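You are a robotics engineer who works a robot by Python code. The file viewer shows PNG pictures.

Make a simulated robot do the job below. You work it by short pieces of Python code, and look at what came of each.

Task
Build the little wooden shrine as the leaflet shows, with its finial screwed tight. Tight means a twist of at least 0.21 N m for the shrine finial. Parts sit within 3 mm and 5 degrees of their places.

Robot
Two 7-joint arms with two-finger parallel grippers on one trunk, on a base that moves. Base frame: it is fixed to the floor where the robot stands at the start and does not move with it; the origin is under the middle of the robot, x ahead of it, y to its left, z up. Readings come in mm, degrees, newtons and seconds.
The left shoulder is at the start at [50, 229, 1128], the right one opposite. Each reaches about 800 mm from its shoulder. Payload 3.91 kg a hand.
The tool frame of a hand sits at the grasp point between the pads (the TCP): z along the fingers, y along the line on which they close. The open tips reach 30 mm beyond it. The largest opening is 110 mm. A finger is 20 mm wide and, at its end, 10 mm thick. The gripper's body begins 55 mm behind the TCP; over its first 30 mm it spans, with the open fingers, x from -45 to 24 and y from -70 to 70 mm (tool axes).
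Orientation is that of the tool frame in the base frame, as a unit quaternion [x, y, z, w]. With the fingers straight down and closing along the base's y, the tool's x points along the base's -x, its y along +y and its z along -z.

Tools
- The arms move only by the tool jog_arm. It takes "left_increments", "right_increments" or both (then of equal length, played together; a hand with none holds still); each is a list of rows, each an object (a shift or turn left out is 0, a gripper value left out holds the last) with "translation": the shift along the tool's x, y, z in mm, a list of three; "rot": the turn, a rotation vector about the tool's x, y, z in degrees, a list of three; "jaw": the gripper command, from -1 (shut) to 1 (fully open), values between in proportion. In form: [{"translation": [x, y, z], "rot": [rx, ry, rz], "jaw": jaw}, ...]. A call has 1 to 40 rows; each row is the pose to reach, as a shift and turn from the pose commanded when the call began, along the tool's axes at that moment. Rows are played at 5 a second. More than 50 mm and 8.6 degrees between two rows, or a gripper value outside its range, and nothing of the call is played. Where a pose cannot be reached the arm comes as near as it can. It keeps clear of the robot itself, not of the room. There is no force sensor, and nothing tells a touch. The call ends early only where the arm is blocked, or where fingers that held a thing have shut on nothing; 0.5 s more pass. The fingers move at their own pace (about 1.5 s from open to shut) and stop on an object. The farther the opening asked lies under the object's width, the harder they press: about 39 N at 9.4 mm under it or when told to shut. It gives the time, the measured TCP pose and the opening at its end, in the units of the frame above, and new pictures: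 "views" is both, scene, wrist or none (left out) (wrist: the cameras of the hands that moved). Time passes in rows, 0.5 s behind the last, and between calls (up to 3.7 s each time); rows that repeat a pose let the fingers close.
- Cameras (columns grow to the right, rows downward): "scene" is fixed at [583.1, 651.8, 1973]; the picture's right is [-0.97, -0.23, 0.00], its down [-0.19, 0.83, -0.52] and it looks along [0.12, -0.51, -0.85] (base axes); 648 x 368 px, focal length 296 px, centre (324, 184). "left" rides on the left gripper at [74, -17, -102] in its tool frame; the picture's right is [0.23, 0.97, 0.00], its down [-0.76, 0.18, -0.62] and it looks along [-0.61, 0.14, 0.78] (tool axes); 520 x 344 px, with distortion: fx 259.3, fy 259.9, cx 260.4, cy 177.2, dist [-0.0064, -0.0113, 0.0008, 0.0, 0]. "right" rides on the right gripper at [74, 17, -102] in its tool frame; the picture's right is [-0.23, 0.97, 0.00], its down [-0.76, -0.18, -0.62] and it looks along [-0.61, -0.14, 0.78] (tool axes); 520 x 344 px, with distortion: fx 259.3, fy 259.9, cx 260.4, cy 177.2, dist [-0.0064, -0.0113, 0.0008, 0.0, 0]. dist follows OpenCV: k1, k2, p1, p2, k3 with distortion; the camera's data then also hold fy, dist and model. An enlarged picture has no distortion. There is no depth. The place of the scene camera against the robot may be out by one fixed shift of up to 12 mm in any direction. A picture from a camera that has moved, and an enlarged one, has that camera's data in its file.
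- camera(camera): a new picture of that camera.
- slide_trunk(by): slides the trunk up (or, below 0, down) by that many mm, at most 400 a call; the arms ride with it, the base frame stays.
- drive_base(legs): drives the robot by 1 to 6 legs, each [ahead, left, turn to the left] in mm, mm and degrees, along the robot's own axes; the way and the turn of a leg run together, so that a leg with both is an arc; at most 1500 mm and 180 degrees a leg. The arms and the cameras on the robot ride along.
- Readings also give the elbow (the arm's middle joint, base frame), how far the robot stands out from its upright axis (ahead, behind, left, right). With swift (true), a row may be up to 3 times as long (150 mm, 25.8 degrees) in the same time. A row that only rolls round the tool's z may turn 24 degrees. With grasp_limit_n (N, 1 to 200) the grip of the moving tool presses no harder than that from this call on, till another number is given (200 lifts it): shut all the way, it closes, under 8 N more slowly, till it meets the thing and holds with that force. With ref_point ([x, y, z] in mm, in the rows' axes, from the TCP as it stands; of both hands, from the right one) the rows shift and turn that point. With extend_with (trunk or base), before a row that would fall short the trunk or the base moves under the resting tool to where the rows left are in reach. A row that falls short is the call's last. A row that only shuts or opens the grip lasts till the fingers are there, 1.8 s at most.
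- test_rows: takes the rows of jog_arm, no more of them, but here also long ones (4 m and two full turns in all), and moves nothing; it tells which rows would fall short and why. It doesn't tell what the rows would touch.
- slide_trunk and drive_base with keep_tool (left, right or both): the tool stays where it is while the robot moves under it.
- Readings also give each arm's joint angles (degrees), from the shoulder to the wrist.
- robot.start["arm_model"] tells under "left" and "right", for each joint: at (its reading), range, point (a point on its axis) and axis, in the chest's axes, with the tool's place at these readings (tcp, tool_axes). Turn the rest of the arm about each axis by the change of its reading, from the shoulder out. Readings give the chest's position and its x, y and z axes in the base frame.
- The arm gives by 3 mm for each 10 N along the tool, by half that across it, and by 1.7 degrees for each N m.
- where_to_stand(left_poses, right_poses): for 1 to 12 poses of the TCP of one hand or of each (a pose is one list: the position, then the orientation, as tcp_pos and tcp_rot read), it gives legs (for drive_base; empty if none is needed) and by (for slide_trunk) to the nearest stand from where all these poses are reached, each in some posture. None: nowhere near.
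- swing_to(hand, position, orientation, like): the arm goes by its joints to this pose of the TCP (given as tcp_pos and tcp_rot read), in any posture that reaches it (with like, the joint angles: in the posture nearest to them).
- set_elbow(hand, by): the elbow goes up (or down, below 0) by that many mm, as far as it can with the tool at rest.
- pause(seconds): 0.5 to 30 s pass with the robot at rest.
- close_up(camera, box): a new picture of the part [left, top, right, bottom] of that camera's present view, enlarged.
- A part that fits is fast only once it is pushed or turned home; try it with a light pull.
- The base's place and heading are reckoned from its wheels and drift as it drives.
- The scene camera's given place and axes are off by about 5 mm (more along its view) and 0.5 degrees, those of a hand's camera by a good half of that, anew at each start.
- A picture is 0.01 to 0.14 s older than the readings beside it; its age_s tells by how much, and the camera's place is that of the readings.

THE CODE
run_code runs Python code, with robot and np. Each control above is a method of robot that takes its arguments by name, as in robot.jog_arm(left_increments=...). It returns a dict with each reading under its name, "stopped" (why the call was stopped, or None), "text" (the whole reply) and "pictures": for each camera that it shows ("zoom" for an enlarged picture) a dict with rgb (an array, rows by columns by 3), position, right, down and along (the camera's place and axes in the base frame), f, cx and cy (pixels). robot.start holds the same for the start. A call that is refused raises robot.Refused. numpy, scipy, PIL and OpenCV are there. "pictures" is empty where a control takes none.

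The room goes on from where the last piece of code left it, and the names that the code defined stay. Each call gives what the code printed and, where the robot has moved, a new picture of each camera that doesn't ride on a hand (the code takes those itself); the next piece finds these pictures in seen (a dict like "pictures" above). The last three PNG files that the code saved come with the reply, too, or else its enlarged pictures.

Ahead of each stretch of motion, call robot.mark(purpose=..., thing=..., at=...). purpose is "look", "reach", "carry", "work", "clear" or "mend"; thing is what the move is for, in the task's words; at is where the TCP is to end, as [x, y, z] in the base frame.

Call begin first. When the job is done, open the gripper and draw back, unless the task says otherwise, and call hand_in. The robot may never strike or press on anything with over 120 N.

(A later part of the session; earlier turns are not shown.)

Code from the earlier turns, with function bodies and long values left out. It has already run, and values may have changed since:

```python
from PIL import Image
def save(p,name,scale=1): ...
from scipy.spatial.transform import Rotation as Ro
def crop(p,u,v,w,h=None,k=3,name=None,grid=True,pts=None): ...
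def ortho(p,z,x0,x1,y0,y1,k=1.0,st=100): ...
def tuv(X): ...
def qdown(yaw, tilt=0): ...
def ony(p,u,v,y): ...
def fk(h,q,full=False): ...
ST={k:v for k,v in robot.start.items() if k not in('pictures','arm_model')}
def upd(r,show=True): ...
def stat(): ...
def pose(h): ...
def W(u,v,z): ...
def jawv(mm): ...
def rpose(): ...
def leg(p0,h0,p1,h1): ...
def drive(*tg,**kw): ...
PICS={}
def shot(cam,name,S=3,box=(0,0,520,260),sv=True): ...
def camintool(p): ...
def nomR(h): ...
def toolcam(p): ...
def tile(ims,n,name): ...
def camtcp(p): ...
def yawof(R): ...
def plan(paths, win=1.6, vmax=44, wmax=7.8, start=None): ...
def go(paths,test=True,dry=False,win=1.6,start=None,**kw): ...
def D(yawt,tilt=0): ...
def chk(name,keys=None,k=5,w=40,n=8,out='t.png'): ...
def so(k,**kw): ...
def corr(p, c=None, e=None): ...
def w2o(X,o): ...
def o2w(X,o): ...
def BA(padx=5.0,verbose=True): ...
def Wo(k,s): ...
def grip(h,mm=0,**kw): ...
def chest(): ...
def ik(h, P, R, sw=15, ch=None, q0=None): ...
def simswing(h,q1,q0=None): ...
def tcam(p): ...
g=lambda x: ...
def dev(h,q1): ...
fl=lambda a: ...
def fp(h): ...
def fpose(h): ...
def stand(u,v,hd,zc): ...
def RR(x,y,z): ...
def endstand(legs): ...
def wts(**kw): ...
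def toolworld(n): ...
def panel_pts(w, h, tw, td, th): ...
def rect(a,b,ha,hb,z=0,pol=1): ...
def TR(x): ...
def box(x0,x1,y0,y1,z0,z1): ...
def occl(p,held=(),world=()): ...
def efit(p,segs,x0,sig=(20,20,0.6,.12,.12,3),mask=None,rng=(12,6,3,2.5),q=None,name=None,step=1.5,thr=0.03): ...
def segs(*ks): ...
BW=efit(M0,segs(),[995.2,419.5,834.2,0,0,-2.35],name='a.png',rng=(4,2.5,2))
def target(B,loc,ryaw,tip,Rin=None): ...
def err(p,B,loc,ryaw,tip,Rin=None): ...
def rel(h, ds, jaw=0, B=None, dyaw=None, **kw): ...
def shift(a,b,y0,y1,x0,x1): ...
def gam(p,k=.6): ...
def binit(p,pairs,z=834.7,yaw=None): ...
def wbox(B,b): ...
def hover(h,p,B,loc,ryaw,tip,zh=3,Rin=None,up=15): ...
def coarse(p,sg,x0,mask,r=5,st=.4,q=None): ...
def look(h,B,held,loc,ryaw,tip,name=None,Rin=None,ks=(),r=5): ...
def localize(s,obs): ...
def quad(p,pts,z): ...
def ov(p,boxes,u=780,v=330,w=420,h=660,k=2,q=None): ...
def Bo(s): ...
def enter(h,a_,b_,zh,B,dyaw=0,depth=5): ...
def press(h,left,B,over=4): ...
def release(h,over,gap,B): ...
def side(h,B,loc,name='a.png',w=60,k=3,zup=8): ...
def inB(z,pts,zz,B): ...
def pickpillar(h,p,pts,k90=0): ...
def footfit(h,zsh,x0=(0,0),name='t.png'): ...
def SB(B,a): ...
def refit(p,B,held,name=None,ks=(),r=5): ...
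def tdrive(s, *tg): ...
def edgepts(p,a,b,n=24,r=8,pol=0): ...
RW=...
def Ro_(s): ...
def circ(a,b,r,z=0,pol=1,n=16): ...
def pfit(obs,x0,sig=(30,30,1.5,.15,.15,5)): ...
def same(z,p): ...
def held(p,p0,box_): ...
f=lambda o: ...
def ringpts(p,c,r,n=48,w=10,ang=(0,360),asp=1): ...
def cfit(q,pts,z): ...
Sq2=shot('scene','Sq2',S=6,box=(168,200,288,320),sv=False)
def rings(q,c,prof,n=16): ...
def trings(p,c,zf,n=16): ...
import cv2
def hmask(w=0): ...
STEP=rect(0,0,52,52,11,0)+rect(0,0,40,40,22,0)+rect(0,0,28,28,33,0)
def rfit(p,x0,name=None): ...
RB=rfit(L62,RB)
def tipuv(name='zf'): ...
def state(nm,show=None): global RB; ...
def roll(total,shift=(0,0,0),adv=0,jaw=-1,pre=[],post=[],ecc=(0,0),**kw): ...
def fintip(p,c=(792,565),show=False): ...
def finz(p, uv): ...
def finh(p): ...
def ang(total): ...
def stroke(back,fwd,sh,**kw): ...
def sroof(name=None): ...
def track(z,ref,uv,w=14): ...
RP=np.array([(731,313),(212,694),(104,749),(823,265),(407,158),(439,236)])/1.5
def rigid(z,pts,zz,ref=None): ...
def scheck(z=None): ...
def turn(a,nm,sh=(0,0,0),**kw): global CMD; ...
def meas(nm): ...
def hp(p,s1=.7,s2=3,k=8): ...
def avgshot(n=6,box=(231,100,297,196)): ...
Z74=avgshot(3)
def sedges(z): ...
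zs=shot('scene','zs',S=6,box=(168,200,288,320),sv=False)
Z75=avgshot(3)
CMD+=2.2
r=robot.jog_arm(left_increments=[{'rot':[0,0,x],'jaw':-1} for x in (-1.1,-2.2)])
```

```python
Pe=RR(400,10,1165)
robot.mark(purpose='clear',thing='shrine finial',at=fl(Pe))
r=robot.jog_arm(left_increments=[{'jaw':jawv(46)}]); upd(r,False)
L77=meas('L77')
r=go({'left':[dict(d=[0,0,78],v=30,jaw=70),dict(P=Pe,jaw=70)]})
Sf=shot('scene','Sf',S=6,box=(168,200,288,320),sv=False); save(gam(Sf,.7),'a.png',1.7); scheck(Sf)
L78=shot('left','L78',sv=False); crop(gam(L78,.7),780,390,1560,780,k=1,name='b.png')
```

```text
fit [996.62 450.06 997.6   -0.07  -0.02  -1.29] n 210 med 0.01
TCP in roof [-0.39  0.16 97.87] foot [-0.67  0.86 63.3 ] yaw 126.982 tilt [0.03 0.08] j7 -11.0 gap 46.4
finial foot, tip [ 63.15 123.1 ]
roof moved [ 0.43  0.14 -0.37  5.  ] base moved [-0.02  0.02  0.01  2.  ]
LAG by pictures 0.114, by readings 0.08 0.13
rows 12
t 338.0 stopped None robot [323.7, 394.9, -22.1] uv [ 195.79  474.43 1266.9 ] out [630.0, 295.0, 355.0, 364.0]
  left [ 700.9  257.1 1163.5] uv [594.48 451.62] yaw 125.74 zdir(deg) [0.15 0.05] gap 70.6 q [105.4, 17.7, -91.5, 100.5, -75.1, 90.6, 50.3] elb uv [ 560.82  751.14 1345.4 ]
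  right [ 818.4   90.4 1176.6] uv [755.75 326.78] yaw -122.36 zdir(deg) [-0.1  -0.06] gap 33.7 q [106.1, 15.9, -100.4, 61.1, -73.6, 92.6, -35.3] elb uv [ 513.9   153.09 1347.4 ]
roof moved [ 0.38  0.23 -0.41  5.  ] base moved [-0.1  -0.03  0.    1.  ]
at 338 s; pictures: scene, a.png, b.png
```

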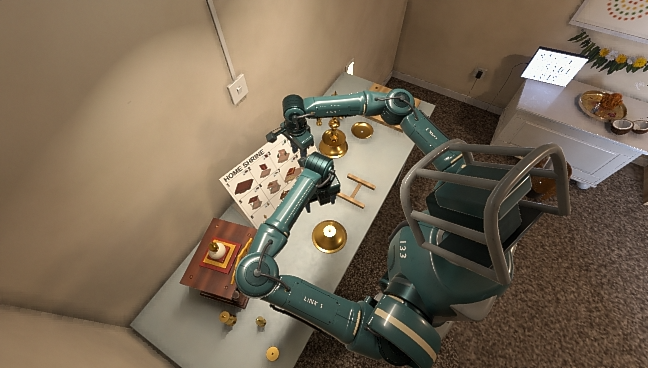

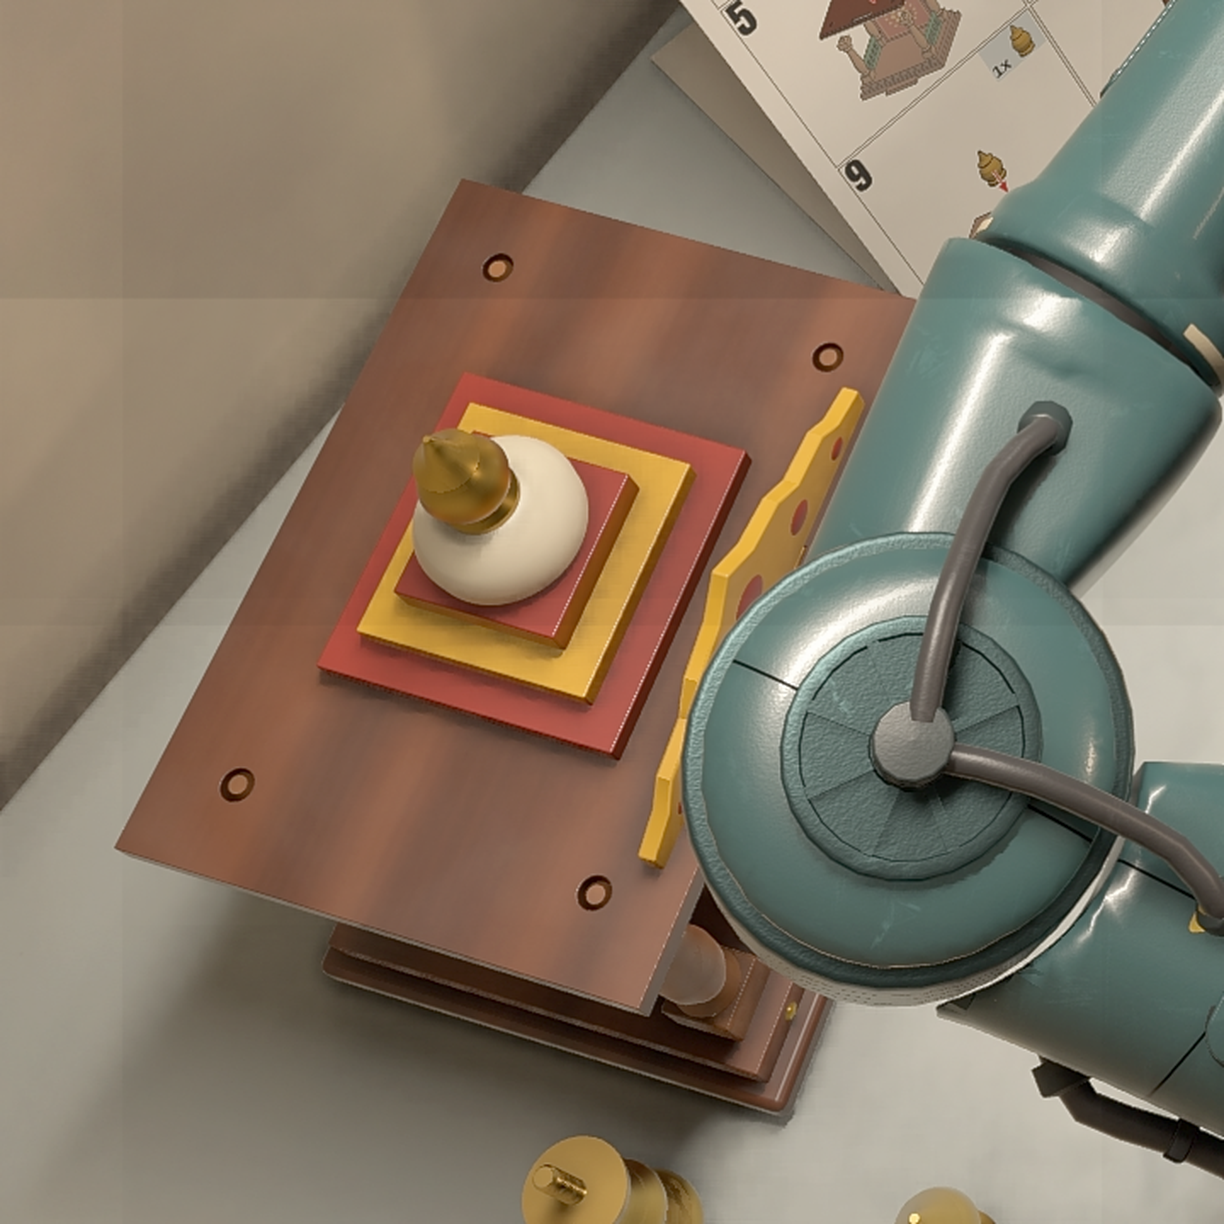

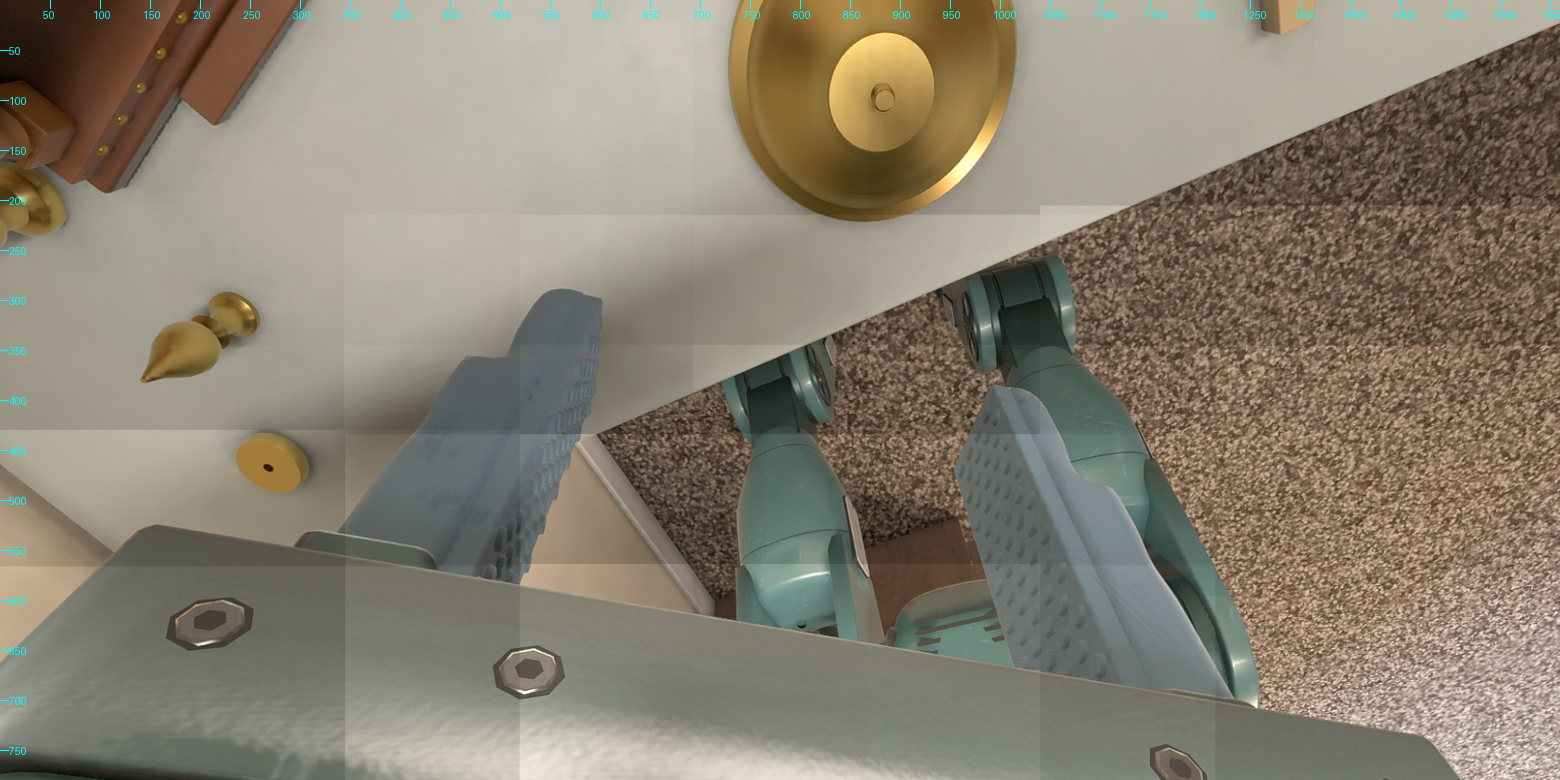

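```python
cor=np.array([(465,373),(745,451),(612,751),(318,666)])/1.7-.5
X=inB(Sf,cor,161.5+11,BW); d=np.roll(X,-1,0)-X; c=d[:,0]+1j*d[:,1]
print('block centre',X.mean(0),'yaw',np.degrees(np.angle((c**4).sum()))/4)
X=inB(Sf,np.array([(498,268),(828,357),(595,893),(237,785)])/1.7-.5,161.5,BW); print('holes',X,X.mean(0))
print('crest tip',inB(Sf,np.array([(721,573)])/1.7-.5,161.5+52,BW),'finial tip',inB(Sf,np.array([(427,439)])/1.7-.5,161.5+116.7,BW))
s0=robot.start['pictures']['scene']; s1=robot.camera(camera='scene')['pictures']['scene']
tile([Image.fromarray(s['rgb']).resize((1296,736),Image.LANCZOS) for s in(s0,s1)],1,'a.png')
```

```text
block centre [ -0.36   0.36 172.5 ] yaw -0.07338614889661559
holes [[ 62.88 -92.89 161.5 ]
 [-61.57 -92.88 161.5 ]
 [-61.31  91.86 161.5 ]
 [ 63.4   91.74 161.5 ]] [  0.85  -0.54 161.5 ]
crest tip [[-76.7   -1.19 213.5 ]] finial tip [[  0.69  -0.74 278.2 ]]
at 338 s; pictures: a.png
```

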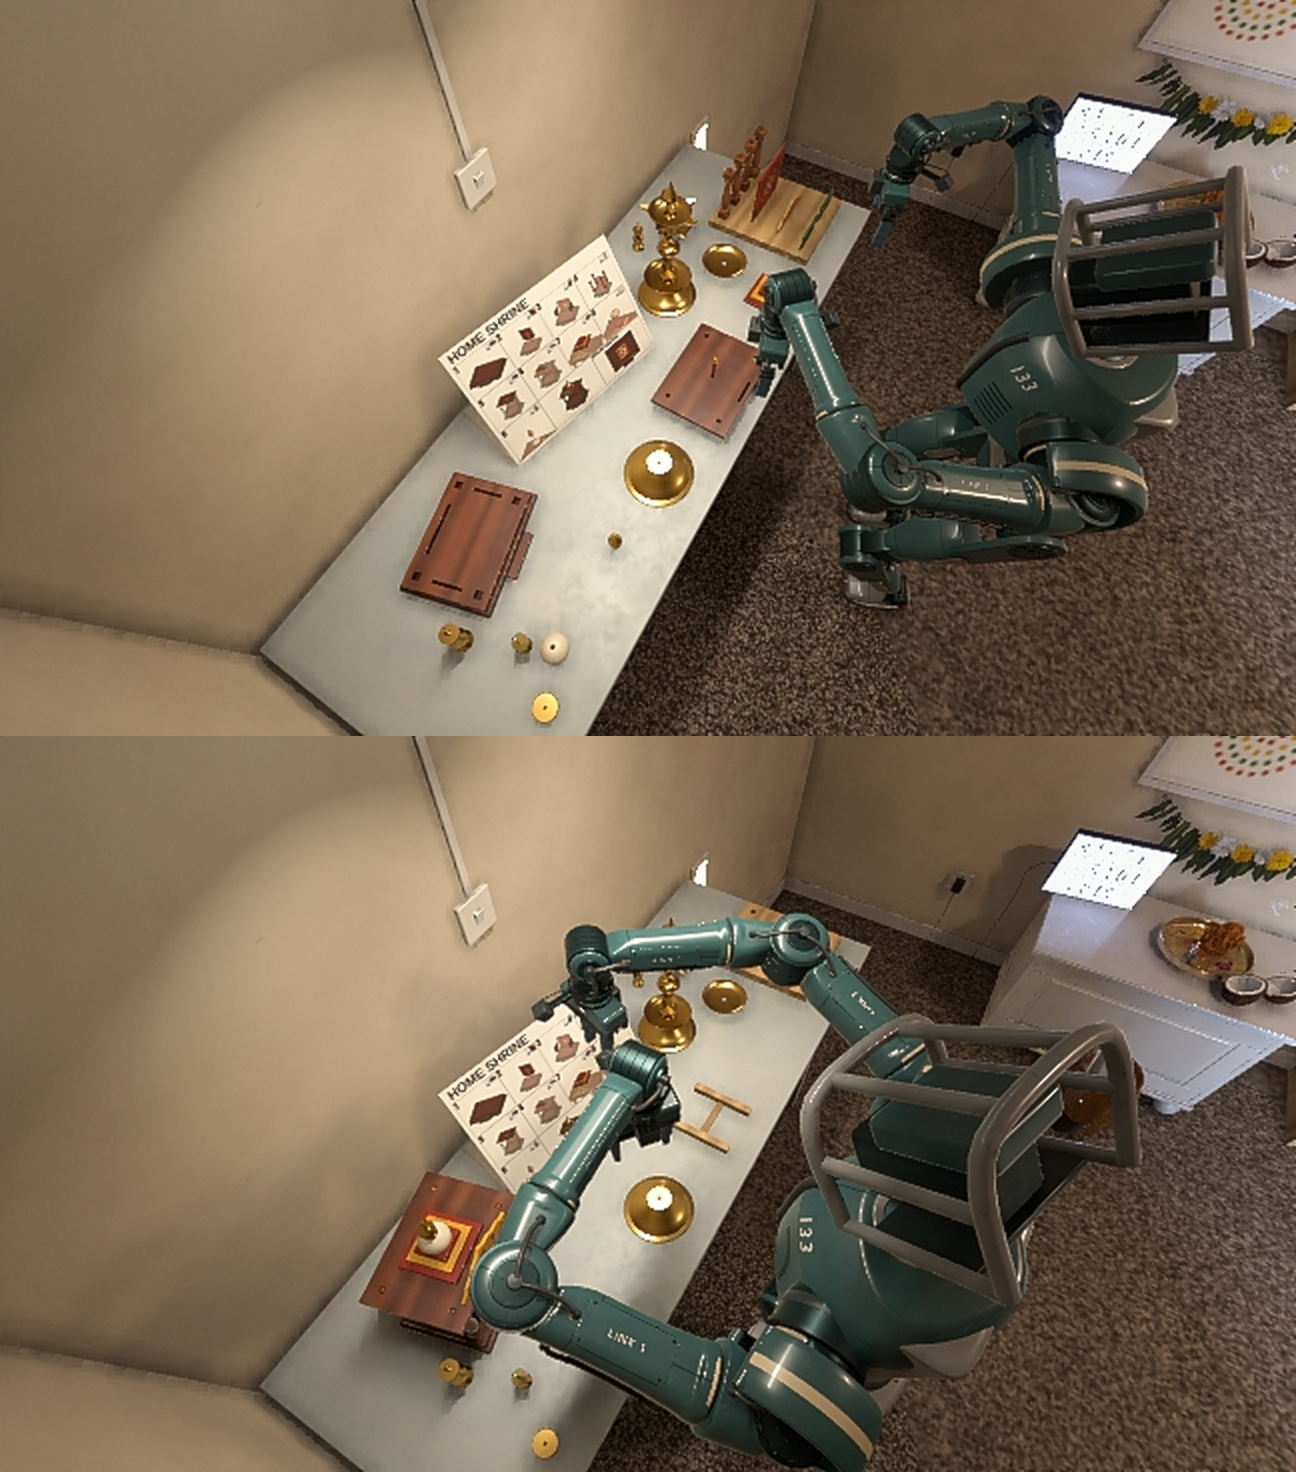

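Request:
hand_in()

```text
Handed in.
```

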